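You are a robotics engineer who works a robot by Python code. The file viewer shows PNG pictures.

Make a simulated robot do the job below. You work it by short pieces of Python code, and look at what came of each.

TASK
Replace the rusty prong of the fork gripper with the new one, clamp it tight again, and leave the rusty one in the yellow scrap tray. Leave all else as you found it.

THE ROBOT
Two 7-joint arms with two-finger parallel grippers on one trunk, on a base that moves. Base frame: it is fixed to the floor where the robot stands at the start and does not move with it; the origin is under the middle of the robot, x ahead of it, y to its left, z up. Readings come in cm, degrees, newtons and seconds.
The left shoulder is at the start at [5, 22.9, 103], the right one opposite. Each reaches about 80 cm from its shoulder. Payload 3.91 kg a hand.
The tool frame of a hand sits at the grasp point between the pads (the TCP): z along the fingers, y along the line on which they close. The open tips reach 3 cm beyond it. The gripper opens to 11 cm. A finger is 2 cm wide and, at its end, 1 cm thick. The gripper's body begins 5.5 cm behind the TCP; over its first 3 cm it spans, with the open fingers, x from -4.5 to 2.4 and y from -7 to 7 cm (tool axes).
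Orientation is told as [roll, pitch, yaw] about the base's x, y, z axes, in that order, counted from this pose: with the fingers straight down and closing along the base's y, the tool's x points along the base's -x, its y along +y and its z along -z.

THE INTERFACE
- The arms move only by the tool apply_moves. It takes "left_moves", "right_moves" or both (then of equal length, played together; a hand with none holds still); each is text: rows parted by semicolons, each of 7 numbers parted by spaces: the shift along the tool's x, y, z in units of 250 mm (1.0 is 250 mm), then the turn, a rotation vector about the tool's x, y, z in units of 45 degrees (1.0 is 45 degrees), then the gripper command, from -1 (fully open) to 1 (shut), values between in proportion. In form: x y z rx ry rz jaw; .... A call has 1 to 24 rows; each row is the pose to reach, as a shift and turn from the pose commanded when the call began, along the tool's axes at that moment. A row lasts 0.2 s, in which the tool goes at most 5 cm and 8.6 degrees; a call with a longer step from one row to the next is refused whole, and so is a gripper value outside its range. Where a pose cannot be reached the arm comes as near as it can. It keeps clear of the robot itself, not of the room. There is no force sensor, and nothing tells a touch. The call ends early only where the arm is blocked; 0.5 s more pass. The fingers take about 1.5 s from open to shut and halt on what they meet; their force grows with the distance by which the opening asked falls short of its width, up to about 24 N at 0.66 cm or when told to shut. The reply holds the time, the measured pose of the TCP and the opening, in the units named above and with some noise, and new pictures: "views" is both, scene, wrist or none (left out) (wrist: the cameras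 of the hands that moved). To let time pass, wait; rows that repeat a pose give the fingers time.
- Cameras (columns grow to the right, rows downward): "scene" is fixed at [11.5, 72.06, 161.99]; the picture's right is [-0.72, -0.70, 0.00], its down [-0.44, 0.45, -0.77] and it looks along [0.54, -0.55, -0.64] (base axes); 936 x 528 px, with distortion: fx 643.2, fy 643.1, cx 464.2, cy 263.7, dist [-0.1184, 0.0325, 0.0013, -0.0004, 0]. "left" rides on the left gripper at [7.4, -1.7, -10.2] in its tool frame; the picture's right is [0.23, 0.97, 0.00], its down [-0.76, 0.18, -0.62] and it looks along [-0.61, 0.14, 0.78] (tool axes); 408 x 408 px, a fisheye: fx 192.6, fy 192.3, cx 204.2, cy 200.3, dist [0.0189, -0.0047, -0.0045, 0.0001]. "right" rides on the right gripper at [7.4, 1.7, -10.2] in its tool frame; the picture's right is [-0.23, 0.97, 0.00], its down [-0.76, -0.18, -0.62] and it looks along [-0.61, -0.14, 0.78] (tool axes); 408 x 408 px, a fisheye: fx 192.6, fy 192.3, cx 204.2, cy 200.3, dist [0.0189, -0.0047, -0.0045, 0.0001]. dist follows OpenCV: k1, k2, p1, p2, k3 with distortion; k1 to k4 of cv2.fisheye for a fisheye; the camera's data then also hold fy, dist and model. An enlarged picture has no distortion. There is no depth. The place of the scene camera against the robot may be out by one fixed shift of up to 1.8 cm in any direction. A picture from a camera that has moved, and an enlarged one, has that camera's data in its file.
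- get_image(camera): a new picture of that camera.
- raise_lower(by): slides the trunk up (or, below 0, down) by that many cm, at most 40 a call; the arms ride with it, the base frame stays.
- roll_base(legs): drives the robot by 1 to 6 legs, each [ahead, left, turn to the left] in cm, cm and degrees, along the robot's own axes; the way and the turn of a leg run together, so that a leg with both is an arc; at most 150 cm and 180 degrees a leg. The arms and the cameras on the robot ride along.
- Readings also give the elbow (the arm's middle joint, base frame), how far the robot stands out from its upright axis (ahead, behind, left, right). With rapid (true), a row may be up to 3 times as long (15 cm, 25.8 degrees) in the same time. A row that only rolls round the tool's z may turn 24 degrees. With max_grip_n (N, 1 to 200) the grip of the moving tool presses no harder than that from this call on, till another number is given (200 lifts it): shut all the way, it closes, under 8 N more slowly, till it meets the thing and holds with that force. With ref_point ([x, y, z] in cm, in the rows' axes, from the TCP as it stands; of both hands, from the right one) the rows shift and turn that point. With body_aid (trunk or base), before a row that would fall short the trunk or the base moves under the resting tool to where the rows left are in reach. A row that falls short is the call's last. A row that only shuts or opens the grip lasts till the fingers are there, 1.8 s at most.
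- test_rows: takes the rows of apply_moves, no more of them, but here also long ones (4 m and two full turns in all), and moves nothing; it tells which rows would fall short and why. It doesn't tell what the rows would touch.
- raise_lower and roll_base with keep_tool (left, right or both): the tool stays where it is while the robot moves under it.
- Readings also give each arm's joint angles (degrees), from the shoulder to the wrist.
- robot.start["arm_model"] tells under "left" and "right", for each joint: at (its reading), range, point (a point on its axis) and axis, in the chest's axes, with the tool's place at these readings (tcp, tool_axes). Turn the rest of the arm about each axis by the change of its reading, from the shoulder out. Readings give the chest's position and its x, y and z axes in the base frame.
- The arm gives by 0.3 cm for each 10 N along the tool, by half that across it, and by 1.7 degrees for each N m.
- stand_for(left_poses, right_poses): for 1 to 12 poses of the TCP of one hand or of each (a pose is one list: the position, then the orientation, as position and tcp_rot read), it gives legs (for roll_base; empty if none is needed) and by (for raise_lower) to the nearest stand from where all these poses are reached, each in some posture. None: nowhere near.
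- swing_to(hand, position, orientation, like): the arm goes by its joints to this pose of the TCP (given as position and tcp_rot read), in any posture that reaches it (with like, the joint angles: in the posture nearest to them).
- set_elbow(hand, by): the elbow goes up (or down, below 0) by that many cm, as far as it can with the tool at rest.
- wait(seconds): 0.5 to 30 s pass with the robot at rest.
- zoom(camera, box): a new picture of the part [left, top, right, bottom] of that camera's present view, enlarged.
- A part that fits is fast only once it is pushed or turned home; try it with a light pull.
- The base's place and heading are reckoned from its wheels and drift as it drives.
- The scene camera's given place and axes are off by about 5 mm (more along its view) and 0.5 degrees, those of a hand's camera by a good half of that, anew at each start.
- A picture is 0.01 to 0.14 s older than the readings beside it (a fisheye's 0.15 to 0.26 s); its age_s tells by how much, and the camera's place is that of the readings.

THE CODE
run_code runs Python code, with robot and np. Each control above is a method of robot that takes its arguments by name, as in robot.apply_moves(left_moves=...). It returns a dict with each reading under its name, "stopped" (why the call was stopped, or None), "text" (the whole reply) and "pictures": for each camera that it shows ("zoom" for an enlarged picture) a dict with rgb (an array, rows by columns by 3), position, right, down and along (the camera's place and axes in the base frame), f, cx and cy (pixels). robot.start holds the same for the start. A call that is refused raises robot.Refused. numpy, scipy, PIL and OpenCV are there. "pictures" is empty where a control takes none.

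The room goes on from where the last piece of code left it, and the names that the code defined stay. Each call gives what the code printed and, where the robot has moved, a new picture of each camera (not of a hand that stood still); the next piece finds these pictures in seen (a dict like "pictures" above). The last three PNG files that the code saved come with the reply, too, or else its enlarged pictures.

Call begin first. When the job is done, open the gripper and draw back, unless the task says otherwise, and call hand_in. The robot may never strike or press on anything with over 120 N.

Request:
begin()

```text
The code runs in /workdir/runs/start0.
t: 0.0
left_position: [47.29, 23.92, 104.49]
left_tcp_rot: [0.0, -0.1, 0.1]
left_gripper_width: 11.02
left_joint angles: [106.7, 43.2, -76.5, 87.2, 102.1, -115.2, 48.2]
left_elbow: [28.02, 42.8, 110.32]
right_position: [32.16, -14.13, 106.81]
right_tcp_rot: [0.0, 0.0, 0.1]
right_gripper_width: 11.01
right_joint angles: [108.9, 38.3, -65.2, 114.0, -58.8, 115.2, -93.7]
right_elbow: [28.81, -40.73, 112.34]
trunk travel left (down, up): [-25.0, 25.3]
robot x, y, heading: [-0.15, -0.29, -0.1]
stands out: [52.0, 29.5, 49.5, 47.5]
chest position: [0.04, 0.06, 103.04]
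chest axes: [[1.0, 0.0, 0.0], [0.0, 1.0, 0.0], [0.0, 0.0, 1.0]]
at 0 s; pictures: scene, right, left
```

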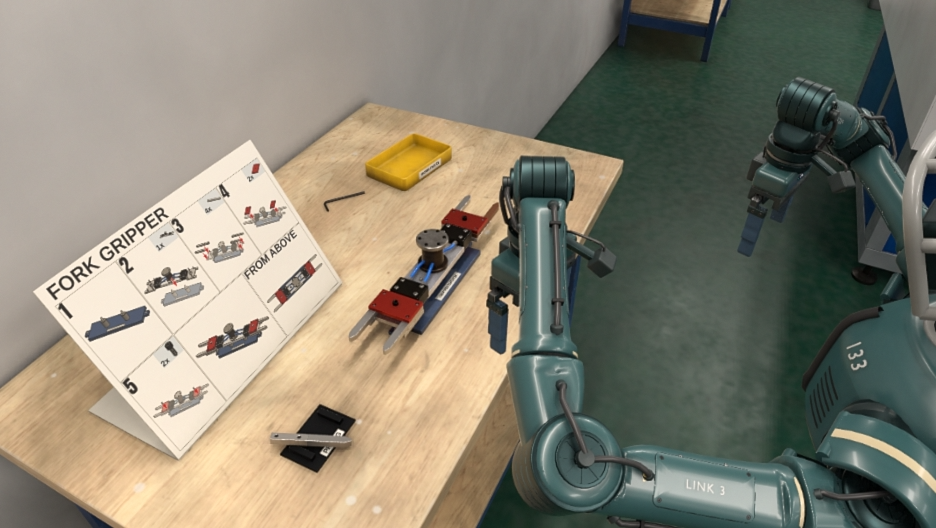

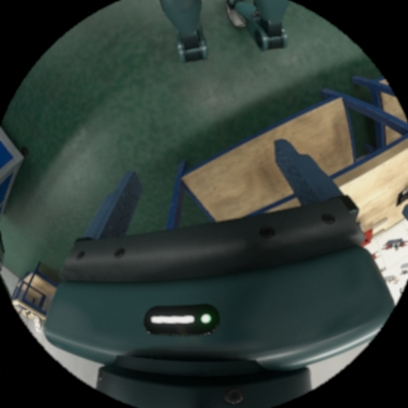

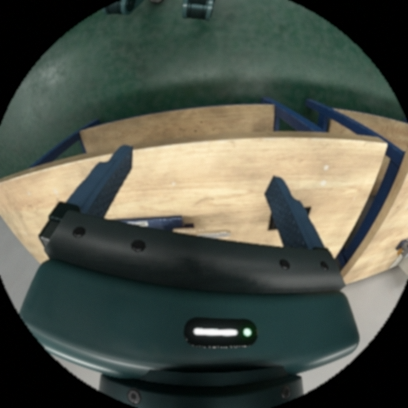

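```python
from PIL import Image
import time
print(robot.start.keys())
print(robot.start['arm_model'])
def Z(cam, box, name):
    r=robot.zoom(camera=cam, box=box)
    p=r['pictures']['zoom']
    Image.fromarray(p['rgb']).save(name)
    return p
p=Z('scene',[30,130,350,470],'z1.png'); print({k:v for k,v in p.items() if k!='rgb'}, p['rgb'].shape)
p=Z('scene',[335,180,515,360],'z2.png')
p=Z('scene',[255,385,375,485],'z3.png')
```

```text
dict_keys(['stopped', 'text', 't', 'left_position', 'left_tcp_rot', 'left_gripper_width', 'left_joint angles', 'left_elbow', 'right_position', 'right_tcp_rot', 'right_gripper_width', 'right_joint angles', 'right_elbow', 'trunk travel left (down, up)', 'robot x, y, heading', 'stands out', 'chest position', 'chest axes', 'pictures', 'arm_model'])
{'left': {'at': [106.73, 43.16, -76.47, 87.19, 102.07, -115.17, 48.2], 'range': [[-66.0, 170.0], [-23.0, 147.0], [-147.0, 147.0], [2.0, 144.0], [-164.0, 164.0], [-115.0, 115.0], [-172.0, 172.0]], 'point': [[5.0, 16.46, 0.0], [5.0, 22.9, 0.0], [11.5, 29.26, 1.95], [27.79, 42.69, 7.34], [34.93, 37.65, 11.8], [47.23, 23.88, 20.48], [47.23, 23.88, 14.98]], 'axis': [[0.0, -1.0, 0.0], [-0.2878, 0.0, 0.9577], [-0.6986, -0.684, -0.2099], [0.4331, -0.1707, -0.885], [-0.6032, 0.6748, -0.4253], [-0.7456, -0.6664, 0.0], [0.0, 0.0, 1.0]], 'slides': [False, False, False, False, False, False, False], 'tcp': [47.23, 23.88, 1.48], 'tool_axes': [[-1.0, 0.0, 0.0], [0.0, 1.0, 0.0], [0.0, 0.0, -1.0]]}, 'right': {'at': [108.94, 38.33, -65.18, 114.05, -58.76, 115.16, -93.74], 'range': [[-66.0, 170.0], [-23.0, 147.0], [-147.0, 147.0], [2.0, 144.0], [-164.0, 164.0], [-115.0, 115.0], [-172.0, 172.0]], 'point': [[5.0, -16.46, 0.0], [5.0, -22.9, 0.0], [11.9, -28.67, 2.37], [28.79, -40.7, 9.05], [31.04, -32.59, 14.07], [32.26,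 -14.17, 22.76], [32.25, -14.16, 17.26]], 'axis': [[0.0, -1.0, 0.0], [0.3245, 0.0, -0.9459], [0.742, -0.6202, 0.2546], [-0.5408, -0.3293, 0.774], [0.0595, 0.9029, 0.4256], [-0.9979, 0.0654, 0.0006], [-0.0006, 0.0005, -1.0]], 'slides': [False, False, False, False, False, False, False], 'tcp': [32.25, -14.16, 3.76], 'tool_axes': [[-1.0, 0.0003, 0.0006], [0.0003, 1.0, 0.0005], [-0.0006, 0.0005, -1.0]]}}
{'position': array([ 11.5 ,  72.06, 161.99]), 'right': array([-0.7159, -0.6982,  0.    ]), 'down': array([-0.4436,  0.4548, -0.7723]), 'along': array([ 0.5392, -0.5529, -0.6353]), 'f': 936.2, 'cx': 746.1, 'cy': 206.8, 'age_s': 0.092} (526, 936, 3)
at 0 s; pictures: z1.png, z2.png, z3.png
```

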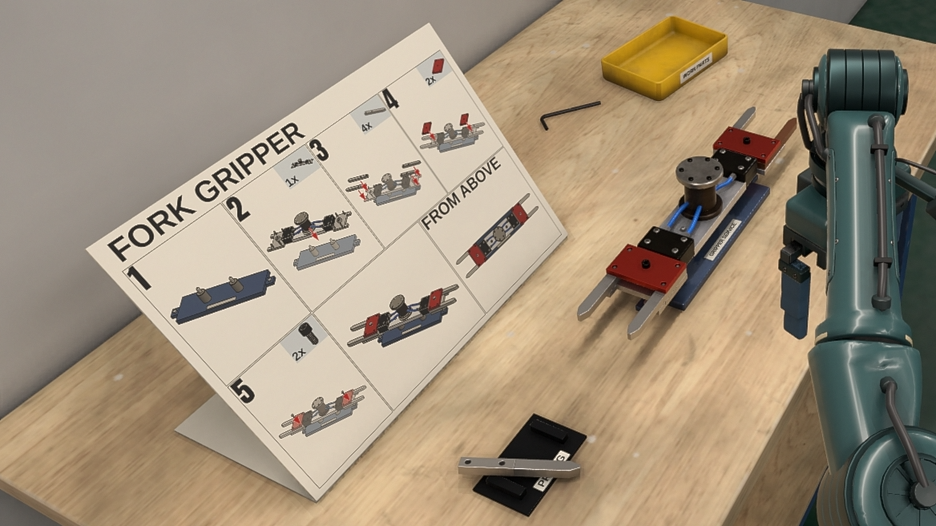

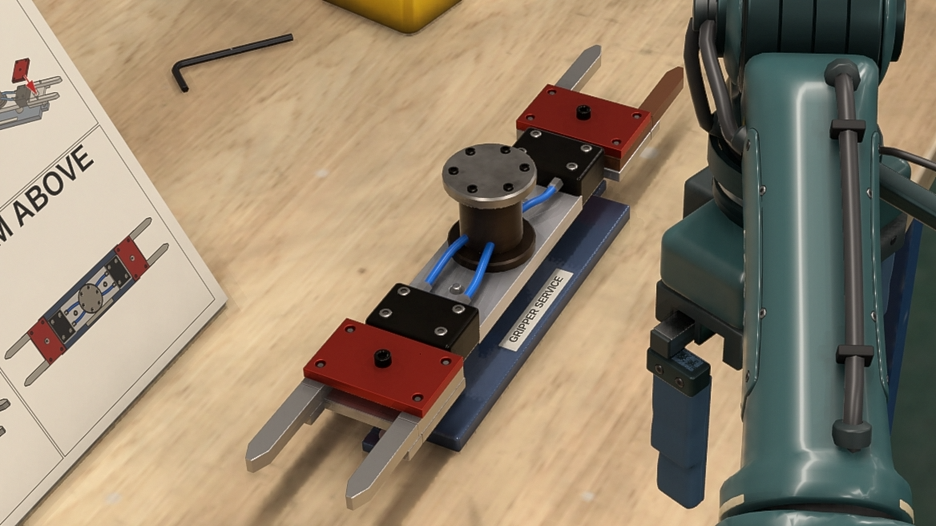

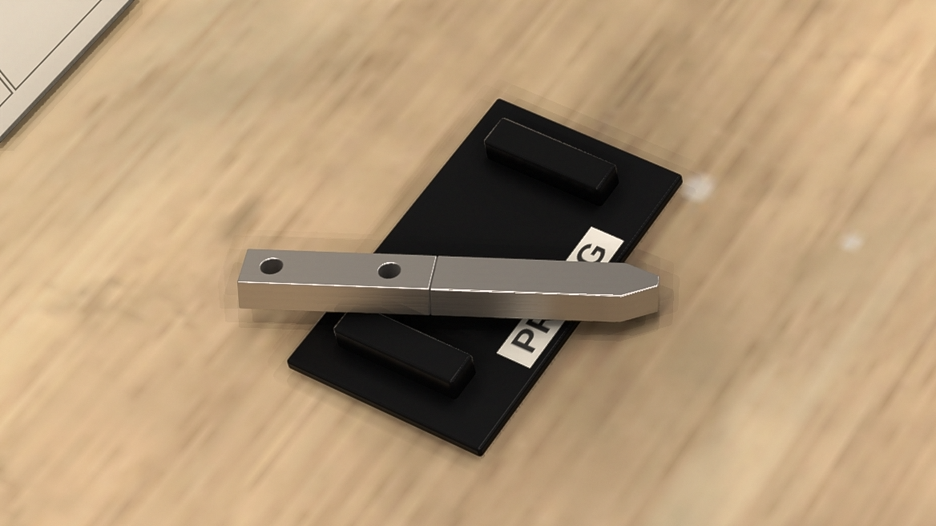

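```python
p=Z('scene',[130,195,290,300],'z1.png')
p=Z('scene',[110,290,300,430],'z2.png')
p=Z('scene',[410,185,520,265],'z3.png')
```

```text
at 0 s; pictures: z1.png, z2.png, z3.png
```

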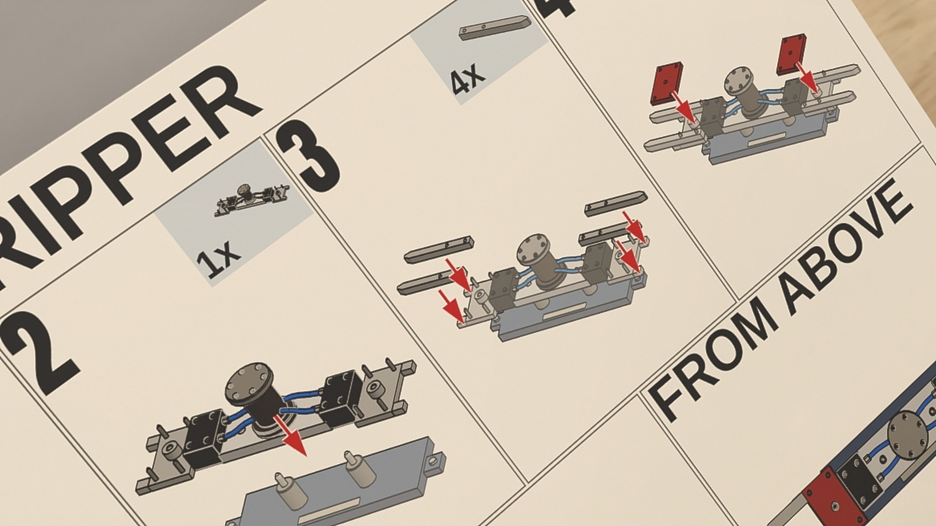

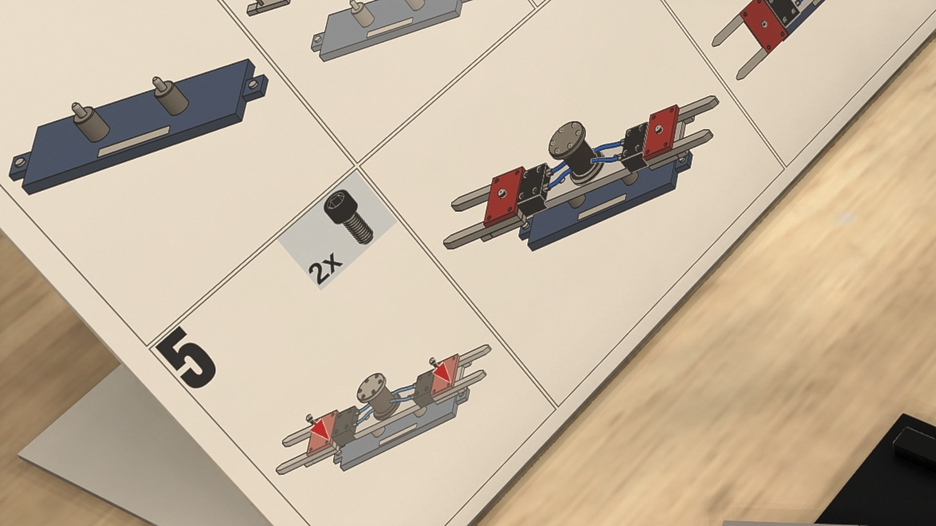

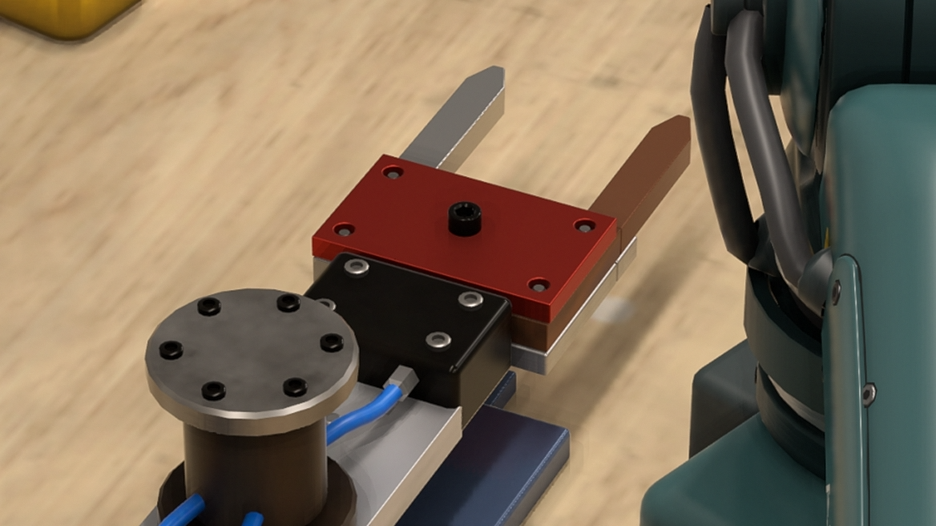

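```python
p=Z('scene',[145,260,205,300],'z1.png')
p=Z('scene',[310,125,470,220],'z2.png')
p=Z('scene',[335,270,445,360],'z3.png')
```

```text
at 0 s; pictures: z1.png, z2.png, z3.png
```

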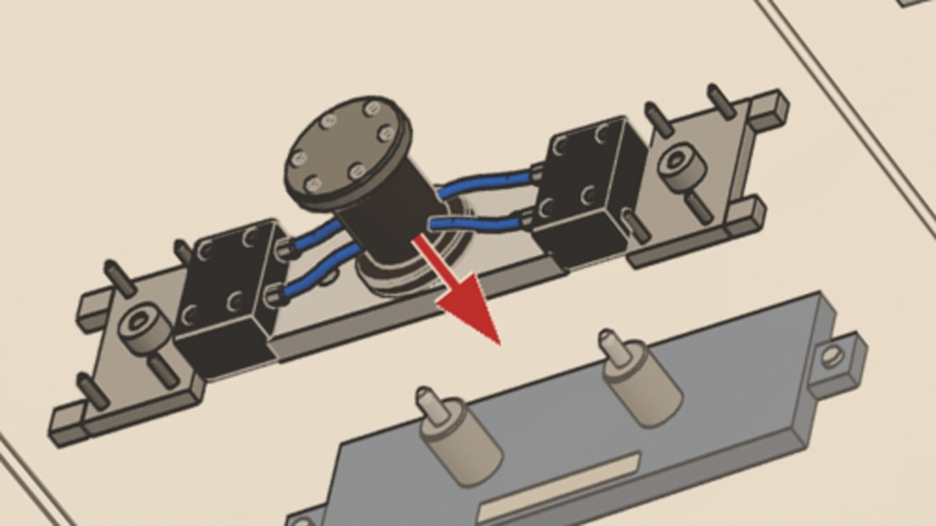

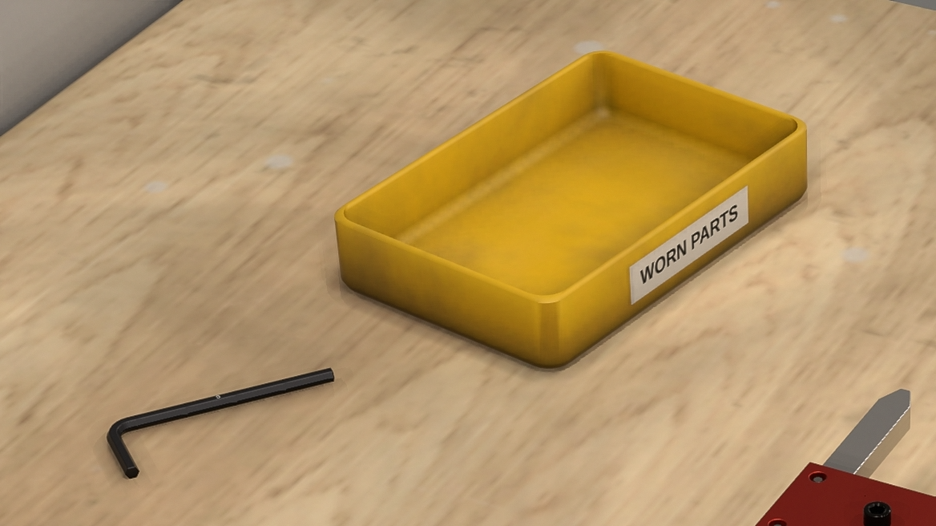

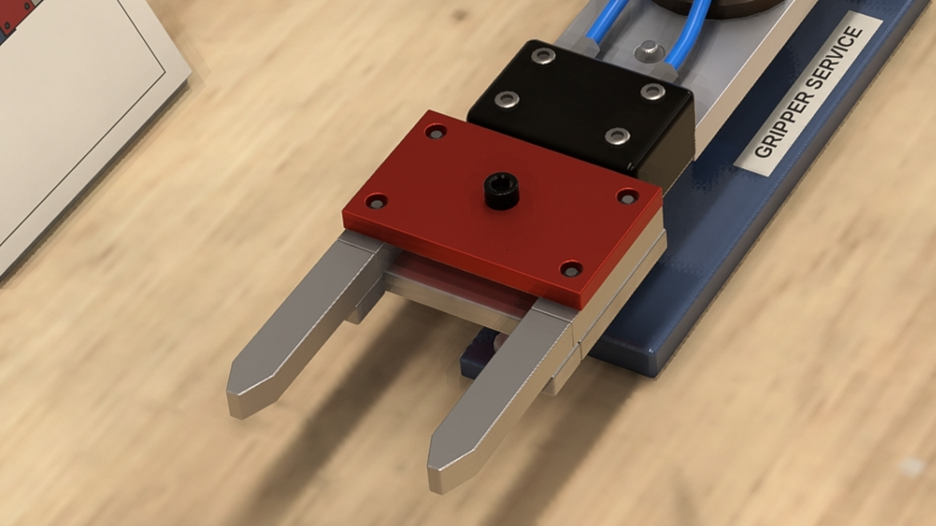

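```python
import cv2, json
from scipy.spatial.transform import Rotation as Rot
np.set_printoptions(precision=3,suppress=True,linewidth=150)
R0=np.diag([-1.,1,-1])
def rpy2R(rpy): return Rot.from_euler('xyz',rpy,degrees=True).as_matrix()@R0
def R2rpy(R): return Rot.from_matrix(R@R0.T).as_euler('xyz',degrees=True)
for k,p in robot.start['pictures'].items():
    print(k,{a:b for a,b in p.items() if a!='rgb'})
def camR(p): return np.array([p['right'],p['down'],p['along']],float).T
def ray(p,uv):
    uv=np.array(uv,float).reshape(1,1,2)
    K=np.array([[p['f'],0,p['cx']],[0,p.get('fy',p['f']),p['cy']],[0,0,1.]])
    d=p.get('dist')
    if d is None: n=np.array([(uv[0,0,0]-p['cx'])/p['f'],(uv[0,0,1]-p['cy'])/p['f'],1])
    elif len(d)==4:
        x=(uv[0,0,0]-p['cx'])/K[0,0]; y=(uv[0,0,1]-p['cy'])/K[1,1]; td=np.hypot(x,y); t=td
        for i in range(20):
            t=td/(1+d[0]*t**2+d[1]*t**4+d[2]*t**6+d[3]*t**8)
        n=np.array([x/max(td,1e-9)*np.sin(t),y/max(td,1e-9)*np.sin(t),np.cos(t)])
    else:
        q=cv2.undistortPoints(uv,K,np.array(d,float))[0,0]; n=np.array([q[0],q[1],1])
    v=camR(p)@n
    return np.array(p['position'],float),v/np.linalg.norm(v)
def proj(p,X):
    c=camR(p).T@(np.array(X,float)-np.array(p['position']))
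    d=p.get('dist'); fy=p.get('fy',p['f'])
    if d is None: return np.array([p['cx']+p['f']*c[0]/c[2],p['cy']+fy*c[1]/c[2]])
    if len(d)==4:
        r=np.hypot(c[0],c[1]); t=np.arctan2(r,c[2]); td=t*(1+d[0]*t**2+d[1]*t**4+d[2]*t**6+d[3]*t**8)
        return np.array([p['cx']+p['f']*td*c[0]/r,p['cy']+fy*td*c[1]/r])
    K=np.array([[p['f'],0,p['cx']],[0,fy,p['cy']],[0,0,1.]])
    return cv2.projectPoints(c.reshape(1,1,3),np.zeros(3),np.zeros(3),K,np.array(d,float))[0][0,0]
def onz(p,uv,z):
    o,v=ray(p,uv); return o+v*(z-o[2])/v[2]
def tri(obs):
    A=np.zeros((3,3));b=np.zeros(3);rs=[ray(p,uv) for p,uv in obs]
    for o,v in rs:
        M=np.eye(3)-np.outer(v,v);A+=M;b+=M@o
    X=np.linalg.solve(A,b)
    return X,[round(float(np.linalg.norm(np.cross(X-o,v))),3) for o,v in rs]
S0=robot.start['pictures']['scene'];L0=robot.start['pictures']['left']
print(tri([(S0,(349,500)),(L0,(325,168))]))
print(tri([(S0,(375,508)),(L0,(325,168))]))
print(tri([(S0,(349,500)),(L0,(323,185))]))
print(tri([(S0,(384,353)),(L0,(229,233))]))
p=Z('left',[100,120,400,300],'z1.png')
```

```text
scene {'position': array([ 11.5 ,  72.06, 161.99]), 'right': array([-0.716, -0.698,  0.   ]), 'down': array([-0.444,  0.455, -0.772]), 'along': array([ 0.539, -0.553, -0.635]), 'f': 643.2, 'cx': 464.2, 'cy': 263.7, 'fy': 643.1, 'dist': array([-0.118,  0.033,  0.001, -0.   ,  0.   ]), 'model': 'radial', 'age_s': 0.092}
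right {'position': array([ 24.85, -12.39, 116.88]), 'right': array([0.226, 0.974, 0.001]), 'down': array([ 0.761, -0.177,  0.624]), 'along': array([ 0.608, -0.141, -0.782]), 'f': 192.6, 'cx': 204.2, 'cy': 200.3, 'fy': 192.3, 'dist': array([ 0.019, -0.005, -0.004,  0.   ]), 'model': 'fisheye', 'age_s': 0.233}
left {'position': array([ 39.92,  22.21, 114.82]), 'right': array([-0.228,  0.974,  0.002]), 'down': array([0.762, 0.177, 0.623]), 'along': array([ 0.607,  0.143, -0.782]), 'f': 192.6, 'cx': 204.2, 'cy': 200.3, 'fy': 192.3, 'dist': array([ 0.019, -0.005, -0.004,  0.   ]), 'model': 'fisheye', 'age_s': 0.213}
(array([51.626, 50.59 , 84.594]), [1.84, 1.84])
(array([49.792, 49.15 , 85.178]), [0.236, 0.236])
(array([53.237, 50.878, 85.333]), [0.045, 0.045])
(array([66.135, 33.251, 90.111]), [0.182, 0.182])
at 0 s; pictures: z1.png
```

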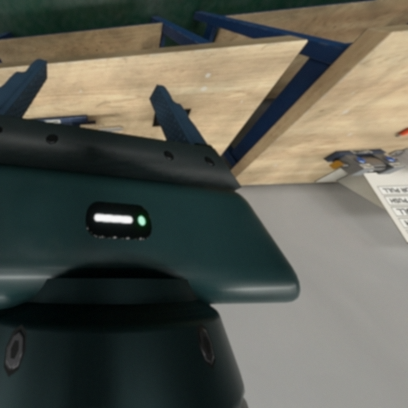

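```python
for n,uv,z in [('tbl near far-right corner',(624,160),85.2),('tbl back corner',(369,102),85.2),('edge',(423,527),85.2),('screw far',(465,219),92.5),('screw near',(396,304),92.5),('flange',(432,238),98),('key long end',(364,193),85.5),('key bend',(325,202),85.5),('key short end',(327,210),85.5),('tray',(408,160),87),('newprong hole end',(271,437),86.8),('newprong tip',(351,441),86.8),('card top l',(35,291),110),('card bottom l',(178,458),85.2),('card bottom r',(341,283),85.2),('rusty tip',(497,204),91)]:
    print(n,onz(S0,uv,z))
```

```text
tbl near far-right corner [ 76.593 -48.943  85.2  ]
tbl back corner [144.29  -26.626  85.2  ]
edge [43.652 46.581 85.2  ]
screw far [79.507  2.112 92.5  ]
screw near [71.196 26.304 92.5  ]
flange [74.26  15.301 98.   ]
key long end [108.886   3.369  85.5  ]
key bend [112.192  11.381  85.5  ]
key short end [109.421  12.878  85.5  ]
tray [110.549 -11.032  87.   ]
newprong hole end [67.999 53.007 86.8  ]
newprong tip [59.495 45.384 86.8  ]
card top l [ 90.917  68.749 110.   ]
card bottom l [75.482 64.157 85.2  ]
card bottom r [88.874 24.843 85.2  ]
rusty tip [80.021 -7.419 91.   ]
at 0 s; pictures: none, as the robot has not moved
```

```python
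Rr=robot.start['pictures']['right']
p=Z('right',[130,0,330,120],'z1.png')
print(onz(Rr,(192,55),3),onz(Rr,(272,42),3))
print(onz(Rr,(181,178),25),onz(Rr,(338,98),25), onz(L0,(82,130),25))
print(tri([(Rr,(181,178)),(L0,(82,130))]))
print(tri([(Rr,(338,98)),(L0,(273,105))]))
p=Z('left',[20,60,408,200],'z2.png')
for poses in ([[110,7,87,0,0,19]],[[110,7,87,0,-30,19]],[[110,7,87,0,-45,19]],[[79.5,2,95,0,0,19]]):
    r=robot.stand_for(right_poses=poses); print(r['text'])
```

```text
[ 14.85  -16.715   3.   ] [13.989 28.155  3.   ]
[ 77.622 -38.022  25.   ] [45.374 54.705 25.   ] [ 77.566 -35.863  25.   ]
(array([ 79.911, -39.152,  20.305]), [0.376, 0.376])
(array([47.07 , 59.811, 17.926]), [0.13, 0.13])
legs: [[37.5, -15.0, 0.0], [0.0, 0.0, 90.0]]
by: 0.0
legs: [[30.0, 7.5, 0.0], [0.0, 0.0, 60.0]]
by: 0.0
legs: [[30.0, 0.0, 0.0], [0.0, 0.0, 60.0]]
by: 0.0
legs: [[30.0, 7.5, 0.0]]
by: 0.0
at 0 s; pictures: scene, z1.png, z2.png
```

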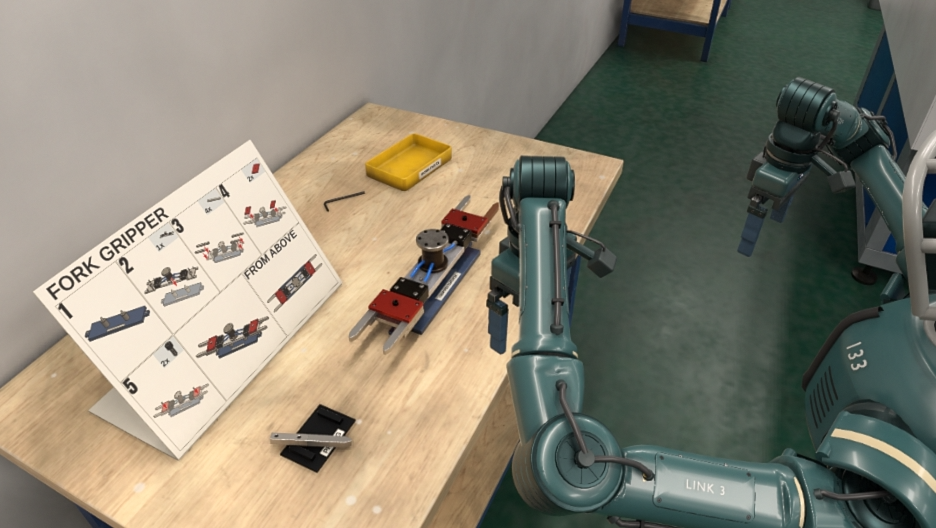

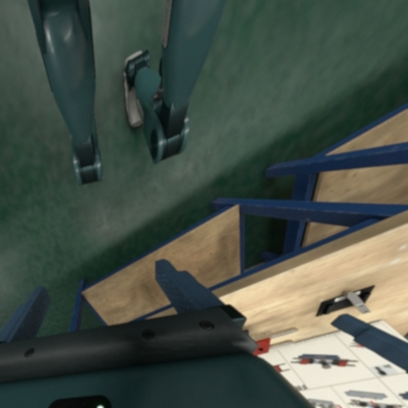

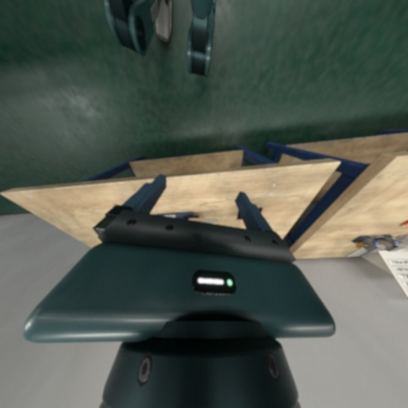

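```python
print(tri([(Rr,(192,55)),(L0,(119,12))]))
print(tri([(Rr,(273,44)),(L0,(198,15))]))
print(robot.start['text'])
r=robot.zoom(camera='right',box=[160,0,300,70]); Image.fromarray(r['pictures']['zoom']['rgb']).save('z1.png')
r=robot.zoom(camera='right',box=[170,10,230,70]); Image.fromarray(r['pictures']['zoom']['rgb']).save('z2.png')
print({k:v for k,v in r['pictures']['zoom'].items() if k!='rgb'})
```

```text
(array([ 18.372, -15.732,  35.635]), [0.703, 0.703])
(array([18.655, 15.392, 39.018]), [0.417, 0.417])
t: 0.0
left_position: [47.29, 23.92, 104.49]
left_tcp_rot: [0.0, -0.1, 0.1]
left_gripper_width: 11.02
left_joint angles: [106.7, 43.2, -76.5, 87.2, 102.1, -115.2, 48.2]
left_elbow: [28.02, 42.8, 110.32]
right_position: [32.16, -14.13, 106.81]
right_tcp_rot: [0.0, 0.0, 0.1]
right_gripper_width: 11.01
right_joint angles: [108.9, 38.3, -65.2, 114.0, -58.8, 115.2, -93.7]
right_elbow: [28.81, -40.73, 112.34]
trunk travel left (down, up): [-25.0, 25.3]
robot x, y, heading: [-0.15, -0.29, -0.1]
stands out: [52.0, 29.5, 49.5, 47.5]
chest position: [0.04, 0.06, 103.04]
chest axes: [[1.0, 0.0, 0.0], [0.0, 1.0, 0.0], [0.0, 0.0, 1.0]]
{'position': array([ 24.85, -12.39, 116.88]), 'right': array([0.226, 0.974, 0.001]), 'down': array([ 0.761, -0.177,  0.624]), 'along': array([ 0.608, -0.141, -0.782]), 'f': 565.8, 'cx': 223.1, 'cy': 858.7, 'age_s': 0.233}
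at 0 s; pictures: z1.png, z2.png
```

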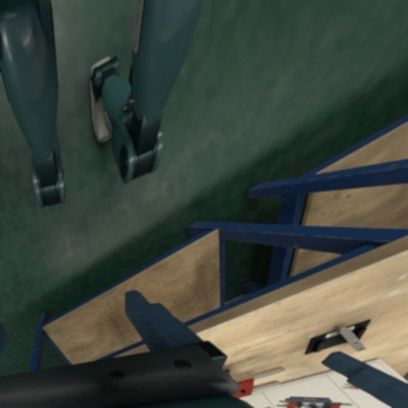

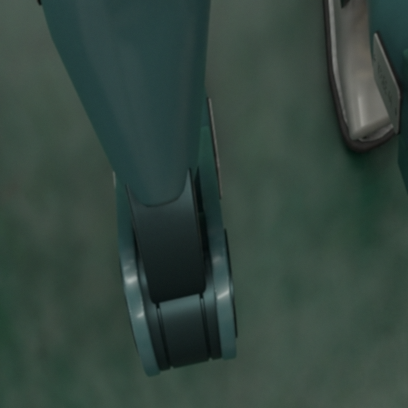

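```python
print('cabinet foot',onz(S0,(864,275),0), onz(S0,(858,255),10))
ST={}
CMD={}
JAW={'left':-1.0,'right':-1.0}
def upd(r):
    for k,v in r.items():
        if k not in('pictures','text'): ST[k]=v
    return r
upd(robot.start)
def meas(h): return np.array(ST[h+'_position'],float),rpy2R(ST[h+'_tcp_rot'])
def sync(hs=('left','right')):
    for h in hs: CMD[h]=meas(h)
sync()
def rowstr(h,poses,jaws):
    p0,Rc=CMD[h]; out=[]
    for (p,R),j in zip(poses,jaws):
        d=Rc.T@(p-p0)/25.; rv=Rot.from_matrix(Rc.T@R).as_rotvec(degrees=True)/45.
        out.append(' '.join('%.6f'%x for x in list(d)+list(rv)+[j]))
    return '; '.join(out)
def interp(a,b,step=3.0,rstep=7.0,nmin=1):
    rv=Rot.from_matrix(a[1].T@b[1]).as_rotvec()
    n=max(nmin,int(np.ceil(np.linalg.norm(b[0]-a[0])/step)),int(np.ceil(np.degrees(np.linalg.norm(rv))/rstep)))
    return [(a[0]+(b[0]-a[0])*i/n,a[1]@Rot.from_rotvec(rv*i/n).as_matrix()) for i in range(1,n+1)]
def err(h):
    p,R=meas(h); return p-CMD[h][0],Rot.from_matrix(R@CMD[h][1].T).as_rotvec(degrees=True)
def show(h):
    e=err(h); print(h,'pos',ST[h+'_position'],'rot',ST[h+'_tcp_rot'],'w',ST[h+'_gripper_width'],'err',e[0].round(2),e[1].round(1),'q',ST[h+'_joint angles'])
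class Stop(Exception): pass
def play(h,poses,jaw=None,quiet=False,**kw):
    if jaw is not None: JAW[h]=jaw
    for i in range(0,len(poses),24):
        ch=poses[i:i+24]
        r=upd(robot.apply_moves(**{h+'_moves':rowstr(h,ch,[JAW[h]]*len(ch))},**kw))
        CMD[h]=ch[-1]
        if r['stopped']:
            print('STOPPED',r['text']); sync([h]); raise Stop(r['stopped'])
    if not quiet: show(h)
    return r
def mv(h,p=None,R=None,jaw=None,step=3.0,rstep=7.0,nmin=1,**kw):
    p=CMD[h][0] if p is None else np.array(p,float)
    R=CMD[h][1] if R is None else (rpy2R(R) if np.size(R)==3 else R)
    return play(h,interp(CMD[h],(p,R),step,rstep,nmin),jaw,**kw)
def rel(h,d,**kw): return mv(h,CMD[h][0]+np.array(d,float),**kw)
def w2j(w): return float(np.clip(1-2*w/11.0,-1,1))
def grip(h,w,**kw): return play(h,[CMD[h]],w2j(w),**kw)
def test(h,p,R):
    R=rpy2R(R) if np.size(R)==3 else R
    r=robot.test_rows(**{h+'_moves':rowstr(h,[(np.array(p,float),R)],[JAW[h]])}); return r['text']
AM=robot.start['arm_model']
def fk(h,q,full=False):
    m=AM[h]; T=np.eye(4); pts=[]
    for i in range(7):
        a=np.array(m['axis'][i]);a=a/np.linalg.norm(a);pt=np.array(m['point'][i])
        pts.append(T[:3,:3]@pt+T[:3,3])
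        Ri=Rot.from_rotvec(a*np.radians(q[i]-m['at'][i])).as_matrix()
        Ti=np.eye(4);Ti[:3,:3]=Ri;Ti[:3,3]=pt-Ri@pt;T=T@Ti
    p=T[:3,:3]@np.array(m['tcp'])+T[:3,3];R=T[:3,:3]@np.array(m['tool_axes']).T
    C=np.array(ST['chest axes']).T;c=np.array(ST['chest position'])
    if full: return C@p+c,C@R,[C@x+c for x in pts]
    return C@p+c,C@R
r=upd(robot.raise_lower(by=12)); print(r['text'])
r=upd(robot.roll_base(legs=[[22,-8,0],[0,0,19]])); print(r['text']); sync()
print({k:v for k,v in r['pictures']['scene'].items() if k!='rgb'})
```

```text
cabinet foot [  27.795 -177.336    0.   ] [  32.761 -173.166   10.   ]
t: 2.1
left_position: [47.26, 23.89, 116.33]
left_tcp_rot: [0.0, -0.1, 0.1]
left_gripper_width: 11.02
left_joint angles: [106.9, 43.1, -76.7, 87.1, 102.2, -115.1, 48.2]
left_elbow: [27.7, 42.58, 122.75]
right_position: [32.23, -14.13, 118.6]
right_tcp_rot: [0.0, 0.1, 0.1]
right_gripper_width: 11.01
right_joint angles: [109.0, 38.3, -65.3, 114.0, -58.7, 115.1, -93.8]
right_elbow: [28.48, -40.91, 123.89]
trunk travel left (down, up): [-37.0, 13.3]
robot x, y, heading: [-0.15, -0.29, -0.1]
stands out: [52.1, 29.5, 49.5, 47.5]
chest position: [-0.08, -0.03, 114.86]
chest axes: [[1.0, 0.0, -0.0002], [0.0, 1.0, 0.0], [0.0002, 0.0, 1.0]]
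t: 5.0
left_position: [58.46, 29.83, 116.48]
left_tcp_rot: [0.0, 0.0, 18.8]
left_gripper_width: 11.02
left_joint angles: [107.0, 43.1, -76.6, 87.0, 102.2, -115.2, 48.2]
left_elbow: [33.76, 41.18, 122.28]
right_position: [56.51, -11.1, 118.66]
right_tcp_rot: [-0.1, 0.1, 18.8]
right_gripper_width: 11.01
right_joint angles: [109.1, 38.3, -65.2, 113.9, -58.6, 115.2, -93.7]
right_elbow: [61.77, -36.96, 124.02]
trunk travel left (down, up): [-36.9, 13.4]
robot x, y, heading: [21.2, -7.81, 19.1]
stands out: [52.1, 29.5, 49.4, 47.6]
chest position: [21.55, -7.97, 114.83]
chest axes: [[0.9463, 0.3233, -0.0001], [-0.3233, 0.9463, 0.0006], [0.0003, -0.0006, 1.0]]
{'position': array([ 11.5 ,  72.06, 161.99]), 'right': array([-0.716, -0.698,  0.   ]), 'down': array([-0.444,  0.455, -0.772]), 'along': array([ 0.539, -0.553, -0.635]), 'f': 643.2, 'cx': 464.2, 'cy': 263.7, 'fy': 643.1, 'dist': array([-0.118,  0.033,  0.001, -0.   ,  0.   ]), 'model': 'radial', 'age_s': 0.05}
at 5 s; pictures: scene, right, left
```

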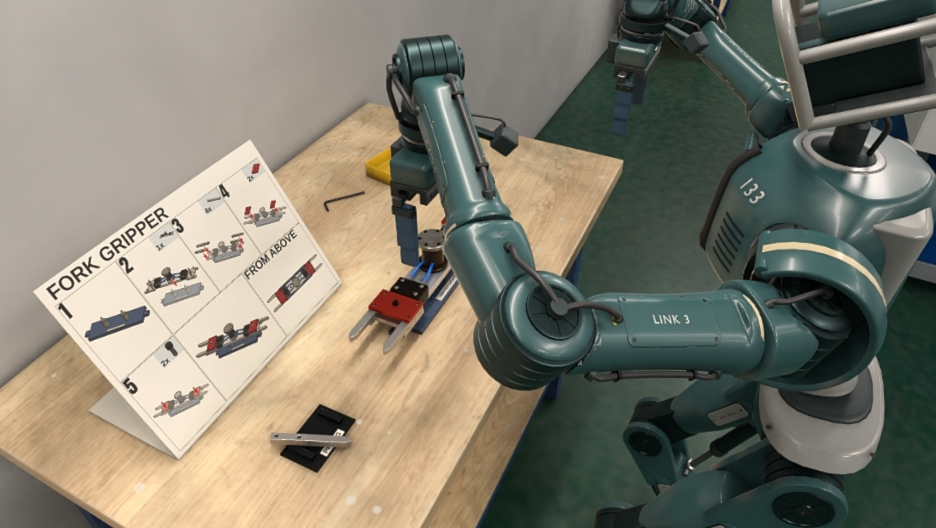

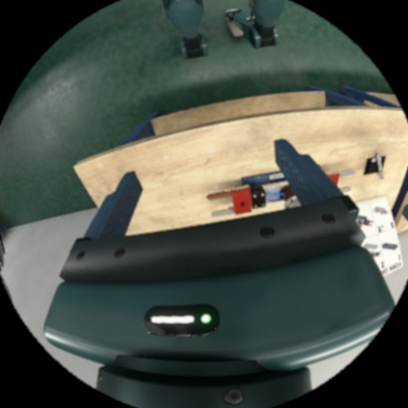

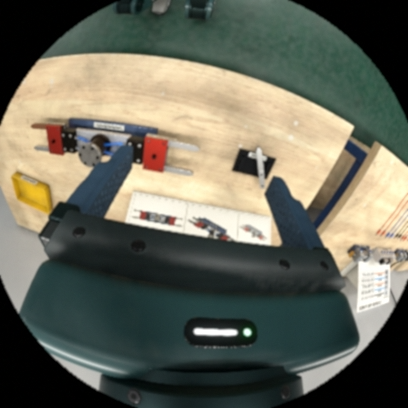

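```python
U=np.array([np.cos(np.radians(19)),np.sin(np.radians(19)),0]);V=np.array([-U[1],U[0],0]);ZZ=np.array([0,0,1.])
def uvz(X): return np.array([X@U,X@V,X[2]])
def xyz(u,v,z): return U*u+V*v+ZZ*z
L=seen['left'];Rr=seen['right'];S=seen['scene']
for uv in [(70,54),(200,64),(353,124)]: print(uvz(onz(L,uv,85.2)))
for uv in [(75,165),(200,123),(380,108)]: print(uvz(onz(Rr,uv,85.2)))
print('screw',tri([(S0,(465,219)),(L,(55,140)),(Rr,(241,201))]))
print('screw near',tri([(S0,(396,304)),(L,(154,155))]))
print('knee',uvz(tri([(S,(632,432)),(Rr,(194,54))])[0]), uvz(tri([(L,(200,15)),(Rr,(265,42))])[0]))
print('chest',uvz(np.array(ST['chest position'])))
def Zc(cam,c,w,name=None):
    h=w*(528/936 if cam=='scene' else 1)
    r=robot.zoom(camera=cam,box=[float(c[0]-w/2),float(c[1]-h/2),float(c[0]+w/2),float(c[1]+h/2)])
    p=r['pictures']['zoom']
    if name: Image.fromarray(p['rgb']).save(name)
    return p
p=Zc('left',(258,165),70,'z1.png')
p=Zc('scene',(740,400),380,'z2.png')
```

```text
[ 55.863 -23.775  85.2  ]
[56.553  6.275 85.2  ]
[56.541 46.733 85.2  ]
[ 54.798 -69.14   85.2  ]
[ 54.184 -30.942  85.2  ]
[55.087 21.565 85.2  ]
screw (array([79.924,  1.021, 90.562]), [1.062, 0.318, 0.916])
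screw near (array([71.497, 25.77 , 91.734]), [0.3, 0.3])
knee [ 35.769 -29.428  42.65 ] [34.208  0.352 42.781]
chest [ 17.781 -14.552 114.83 ]
at 5 s; pictures: z1.png, z2.png
```

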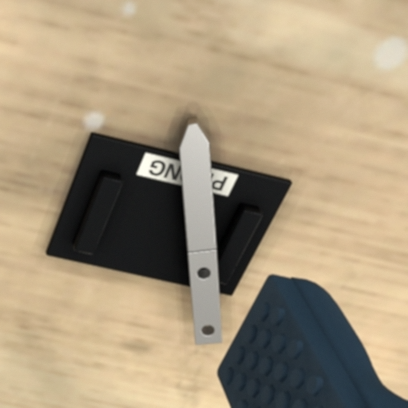

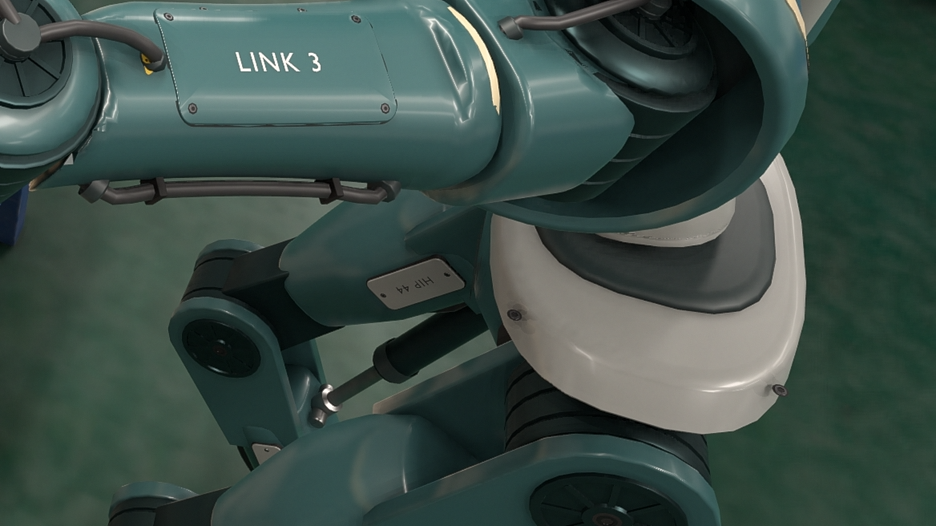

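```python
r=upd(robot.roll_base(legs=[[16,-7,0]])); print(r['text']); sync()
print('chest',uvz(np.array(ST['chest position'])))
for h in('left','right'): print(uvz(meas(h)[0]), fk(h,ST[h+'_joint angles'])[0]-meas(h)[0])
```

```text
t: 10.8
left_position: [74.14, 28.5, 116.4]
left_tcp_rot: [-0.1, 0.0, 19.1]
left_gripper_width: 11.02
left_joint angles: [107.0, 43.1, -76.6, 87.0, 102.2, -115.2, 48.2]
left_elbow: [49.53, 39.57, 121.97]
right_position: [72.33, -12.36, 118.67]
right_tcp_rot: [0.0, 0.0, 19.0]
right_gripper_width: 11.01
right_joint angles: [109.1, 38.3, -65.2, 113.9, -58.6, 115.2, -93.8]
right_elbow: [77.67, -38.4, 123.92]
trunk travel left (down, up): [-36.9, 13.4]
robot x, y, heading: [37.26, -9.08, 19.2]
stands out: [52.0, 29.5, 49.5, 47.5]
chest position: [37.24, -9.52, 114.83]
chest axes: [[0.9457, 0.3252, 0.0], [-0.3252, 0.9457, 0.0], [0.0, 0.0, 1.0]]
stopped in leg 1: the robot was blocked (the scanner: something stands in the base's way); the commanded pose is now the measured one
chest [ 32.112 -21.125 114.83 ]
[ 79.379   2.81  116.4  ] [ 0.009 -0.069  0.062]
[ 64.365 -35.235 118.67 ] [ 0.    -0.065  0.021]
at 11 s; pictures: scene, right, left
```

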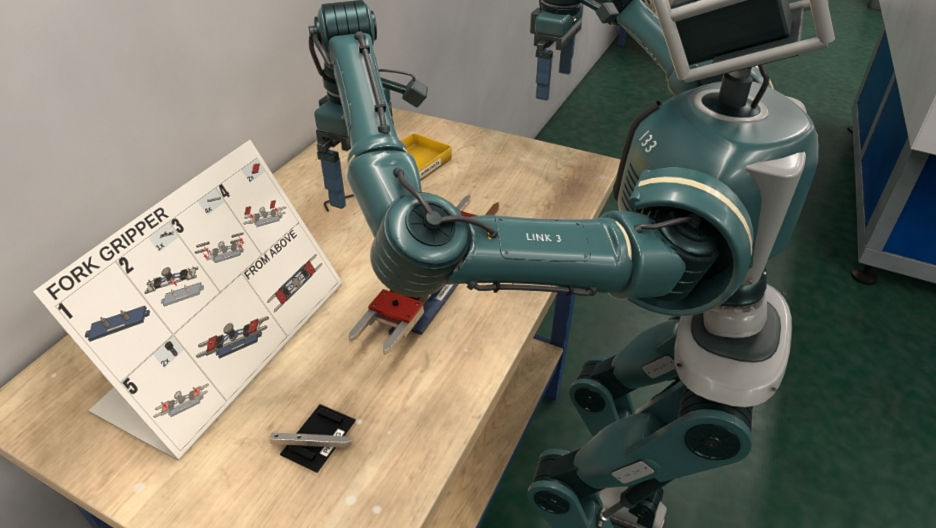

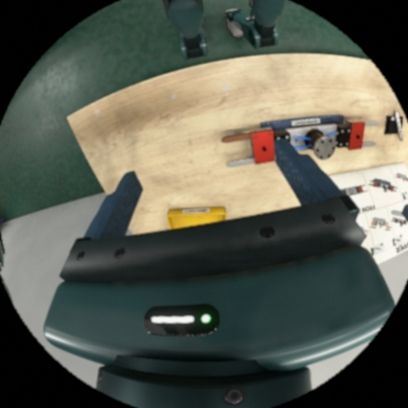

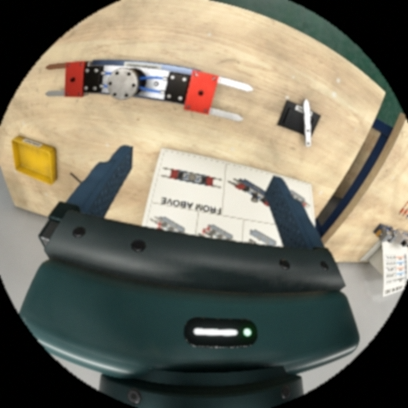

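```python
def Rt(roll=0,pitch=0,yaw=0): return rpy2R([roll,pitch,yaw+19])
r=upd(robot.raise_lower(by=7)); sync()
mv('left',xyz(72,10,110),Rt())
mv('right',xyz(77,-25,104),Rt())
print(ST['chest position'],ST['left_elbow'],ST['right_elbow'])
p=robot.get_image(camera='right')['pictures']['right']
SCR=np.array([79.9,1.2,91.5])
c=proj(p,SCR);print(c)
t=time.time();p=Zc('right',c,120,'z1.png');print(time.time()-t)
p=Zc('right',c,60,'z2.png')
```

```text
left pos [64.85, 32.94, 110.17] rot [-0.1, 0.0, 19.1] w 11.02 err [0.03 0.04 0.17] [-0.1 -0.   0.1] q [103.5, 68.7, -92.4, 114.2, 98.6, -97.2, 45.9]
right pos [80.76, 1.63, 103.79] rot [0.0, 0.1, 18.9] w 11.01 err [-0.18  0.2  -0.21] [-0.   0.1 -0.1] q [94.6, 20.8, -94.3, 94.9, -85.8, 87.1, -106.1]
[37.13, -9.49, 121.96] [37.48, 44.67, 125.06] [80.11, -28.49, 123.97]
[201.9   126.463]
1.0498943328857422
at 17 s; pictures: scene, right, left, z1.png, z2.png
```

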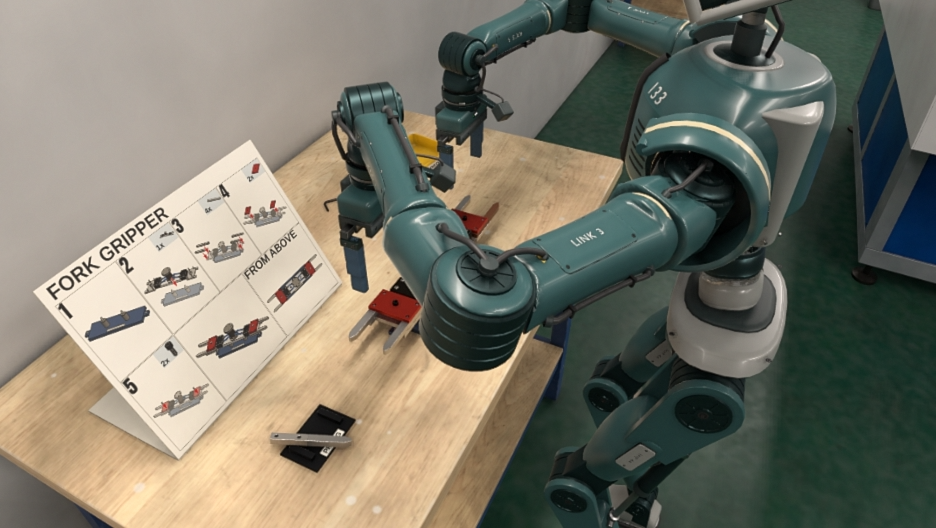

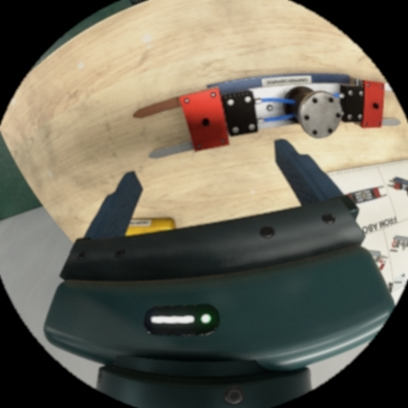

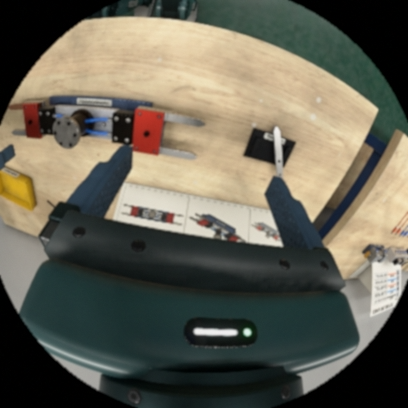

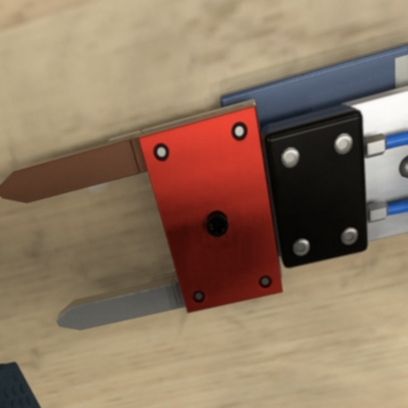

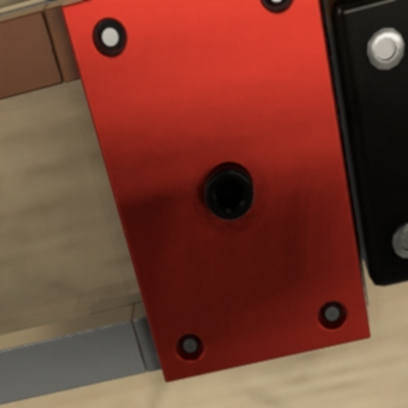

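```python
for i in range(6):
    r=upd(robot.wait(seconds=0.5)); print(ST['right_position'],ST['right_tcp_rot'],ST['left_position'],ST['chest position'])
r=robot.get_image(camera='right'); print(r.keys(), r['text'])
for i in range(3):
    p=robot.get_image(camera='right')['pictures']['right']; print(p['position'],p['along'],p['right'])
sync()
for d in ([0.1,0,0],[0.1,0,0],[0,0.1,0],[0,0.1,0],[0,0,-0.1],[0,0,-0.1],[2,0,0],[-2,0,0],[0,2,0],[0,-2,0],[0,0,2],[0,0,-2]):
    rel('right',d)
```

```text
[80.78, 1.63, 103.82] [0.0, 0.0, 18.9] [64.89, 32.95, 110.2] [37.15, -9.47, 121.96]
[80.78, 1.63, 103.83] [0.0, 0.0, 18.9] [64.89, 32.96, 110.2] [37.15, -9.47, 121.96]
[80.78, 1.63, 103.83] [0.0, 0.0, 18.9] [64.89, 32.95, 110.2] [37.15, -9.47, 121.96]
[80.78, 1.63, 103.82] [0.0, 0.0, 18.9] [64.89, 32.95, 110.2] [37.15, -9.47, 121.96]
[80.78, 1.63, 103.82] [0.0, 0.0, 18.9] [64.89, 32.95, 110.2] [37.15, -9.47, 121.96]
[80.78, 1.63, 103.82] [0.0, 0.0, 18.9] [64.89, 32.95, 110.2] [37.15, -9.47, 121.96]
dict_keys(['stopped', 'text', 'taken', 'pictures']) taken
[ 73.29   0.8  113.9 ] [ 0.619  0.063 -0.783] [-0.1    0.995  0.001]
[ 73.29   0.8  113.9 ] [ 0.619  0.063 -0.783] [-0.1    0.995  0.001]
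[ 73.29   0.8  113.9 ] [ 0.619  0.063 -0.783] [-0.1    0.995  0.001]
right pos [80.92, 1.46, 103.88] rot [0.0, 0.0, 18.9] w 11.01 err [ 0.04 -0.17  0.06] [0. 0. 0.] q [94.7, 21.0, -94.2, 95.0, -85.8, 87.1, -106.2]
right pos [80.98, 1.57, 103.86] rot [0.0, 0.1, 18.9] w 11.01 err [ 0.   -0.06  0.04] [-0.   0.1  0. ] q [94.8, 20.8, -94.2, 94.7, -85.7, 87.2, -106.4]
right pos [81.03, 1.66, 103.97] rot [0.0, 0.0, 18.9] w 11.01 err [ 0.05 -0.07  0.15] [0. 0. 0.] q [94.8, 20.7, -94.1, 94.4, -85.7, 87.2, -106.5]
right pos [81.02, 1.66, 103.96] rot [0.0, 0.0, 18.9] w 11.01 err [ 0.04 -0.17  0.14] [0. 0. 0.] q [94.7, 20.7, -94.1, 94.4, -85.7, 87.2, -106.5]
right pos [81.11, 1.64, 103.8] rot [0.0, 0.0, 18.9] w 11.01 err [ 0.13 -0.19  0.08] [0. 0. 0.] q [94.6, 20.6, -94.2, 94.3, -85.9, 87.1, -106.6]
right pos [81.09, 1.7, 103.71] rot [0.0, 0.0, 18.9] w 11.01 err [ 0.11 -0.13  0.09] [0. 0. 0.] q [94.5, 20.6, -94.3, 94.3, -86.0, 87.0, -106.6]
right pos [83.08, 1.59, 103.76] rot [0.1, 0.1, 18.9] w 11.01 err [ 0.1  -0.24  0.14] [ 0.1  0.1 -0. ] q [94.3, 20.4, -94.2, 90.3, -85.9, 87.3, -110.4]
right pos [81.19, 1.67, 103.81] rot [-0.1, -0.1, 19.0] w 11.01 err [ 0.21 -0.16  0.19] [-0.1 -0.1  0.1] q [94.5, 20.5, -94.1, 94.1, -86.1, 87.2, -106.6]
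right pos [81.1, 3.66, 103.7] rot [0.1, 0.0, 18.9] w 11.01 err [ 0.12 -0.17  0.08] [0.1 0.  0. ] q [94.2, 16.7, -93.9, 90.1, -85.9, 87.4, -106.8]
right pos [81.05, 1.64, 103.64] rot [0.1, 0.1, 19.0] w 11.01 err [ 0.07 -0.19  0.02] [0.1 0.1 0.1] q [94.3, 20.7, -93.9, 94.6, -86.2, 87.2, -106.4]
right pos [81.09, 1.66, 105.73] rot [0.1, -0.1, 18.8] w 11.01 err [ 0.11 -0.17  0.11] [ 0.1 -0.1 -0.1] q [96.0, 20.7, -92.5, 94.2, -84.4, 89.2, -106.6]
right pos [81.01, 1.72, 103.83] rot [0.0, 0.0, 18.9] w 11.01 err [ 0.03 -0.11  0.21] [0. 0. 0.] q [94.1, 20.6, -93.7, 94.3, -86.3, 87.5, -106.5]
at 26 s; pictures: scene
```

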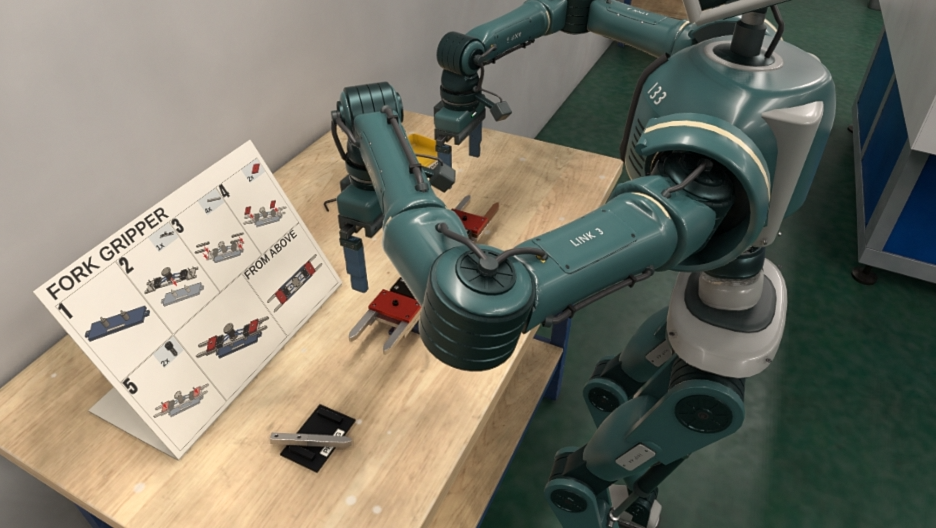

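```python
def gray(p): return cv2.cvtColor(p['rgb'],cv2.COLOR_RGB2GRAY).astype(np.float32)
ref=Zc('right',(205,122),90); 
def shift(a,b):
    w=np.eye(2,3,dtype=np.float32)
    cc,w=cv2.findTransformECC(gray(a),gray(b),w,cv2.MOTION_TRANSLATION,(3,60,1e-5),None,5)
    return w[:,2]
Xc=onz(ref,(204,204),91.3)
for d in [(0,0,0)]*4+[(0.05,0,0)]*3+[(-0.05,0,0)]*3+[(0,0.05,0)]*3:
    rel('right',d,quiet=True); a=list(ST['right_position']); t0=ST['t']
    upd(robot.wait(seconds=0.5))
    p=Zc('right',(205,122),90)
    print(d,a,ST['right_position'],t0,'img shift',shift(ref,p).round(1),'pred',(proj(p,Xc)-proj(ref,Xc)).round(1))
print(ref['f'])
```

```text
(0, 0, 0) [80.98, 1.72, 103.84] [80.98, 1.72, 103.85] 26.5 img shift [2.2 2.9] pred [-0.3  0.7]
(0, 0, 0) [80.99, 1.71, 103.85] [80.99, 1.71, 103.85] 27.3 img shift [2.5 2.3] pred [0.1 0.8]
(0, 0, 0) [80.99, 1.71, 103.85] [80.99, 1.71, 103.85] 28.1 img shift [2.5 2.4] pred [0.1 0.8]
(0, 0, 0) [80.99, 1.71, 103.85] [80.98, 1.71, 103.85] 28.9 img shift [2.4 2.5] pred [0.1 0.8]
(0.05, 0, 0) [81.21, 1.71, 103.71] [81.2, 1.72, 103.7] 29.9 img shift [ 1.1 -0.5] pred [-1.4  3.1]
(0.05, 0, 0) [81.19, 1.72, 103.7] [81.2, 1.71, 103.7] 30.7 img shift [ 0.9 -0.1] pred [-1.4  3. ]
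(0.05, 0, 0) [81.23, 1.6, 103.66] [81.23, 1.59, 103.66] 31.7 img shift [ 3.1 -2.2] pred [-1.5 -3.9]
(-0.05, 0, 0) [81.23, 1.59, 103.66] [81.23, 1.59, 103.66] 32.5 img shift [ 3.3 -2.4] pred [-1.5 -3.9]
(-0.05, 0, 0) [81.23, 1.59, 103.66] [81.23, 1.59, 103.66] 33.3 img shift [ 3.2 -2.3] pred [-1.8 -3.9]
(-0.05, 0, 0) [81.03, 1.69, 103.85] [81.04, 1.69, 103.86] 34.2 img shift [2.3 2.5] pred [-0.2  3.6]
(0, 0.05, 0) [80.96, 1.63, 103.65] [80.95, 1.63, 103.64] 35.2 img shift [0.4 5.1] pred [-3.9  4.4]
(0, 0.05, 0) [81.03, 1.82, 103.63] [81.02, 1.82, 103.62] 36.1 img shift [-1.1  2.4] pred [-4.4  6.6]
(0, 0.05, 0) [81.1, 1.94, 103.83] [81.1, 1.95, 103.84] 37.1 img shift [-6.4  1.5] pred [-9.3 -0.1]
701.4
at 38 s; pictures: scene, 091_zoom.png, 094_zoom.png, 097_zoom.png
```

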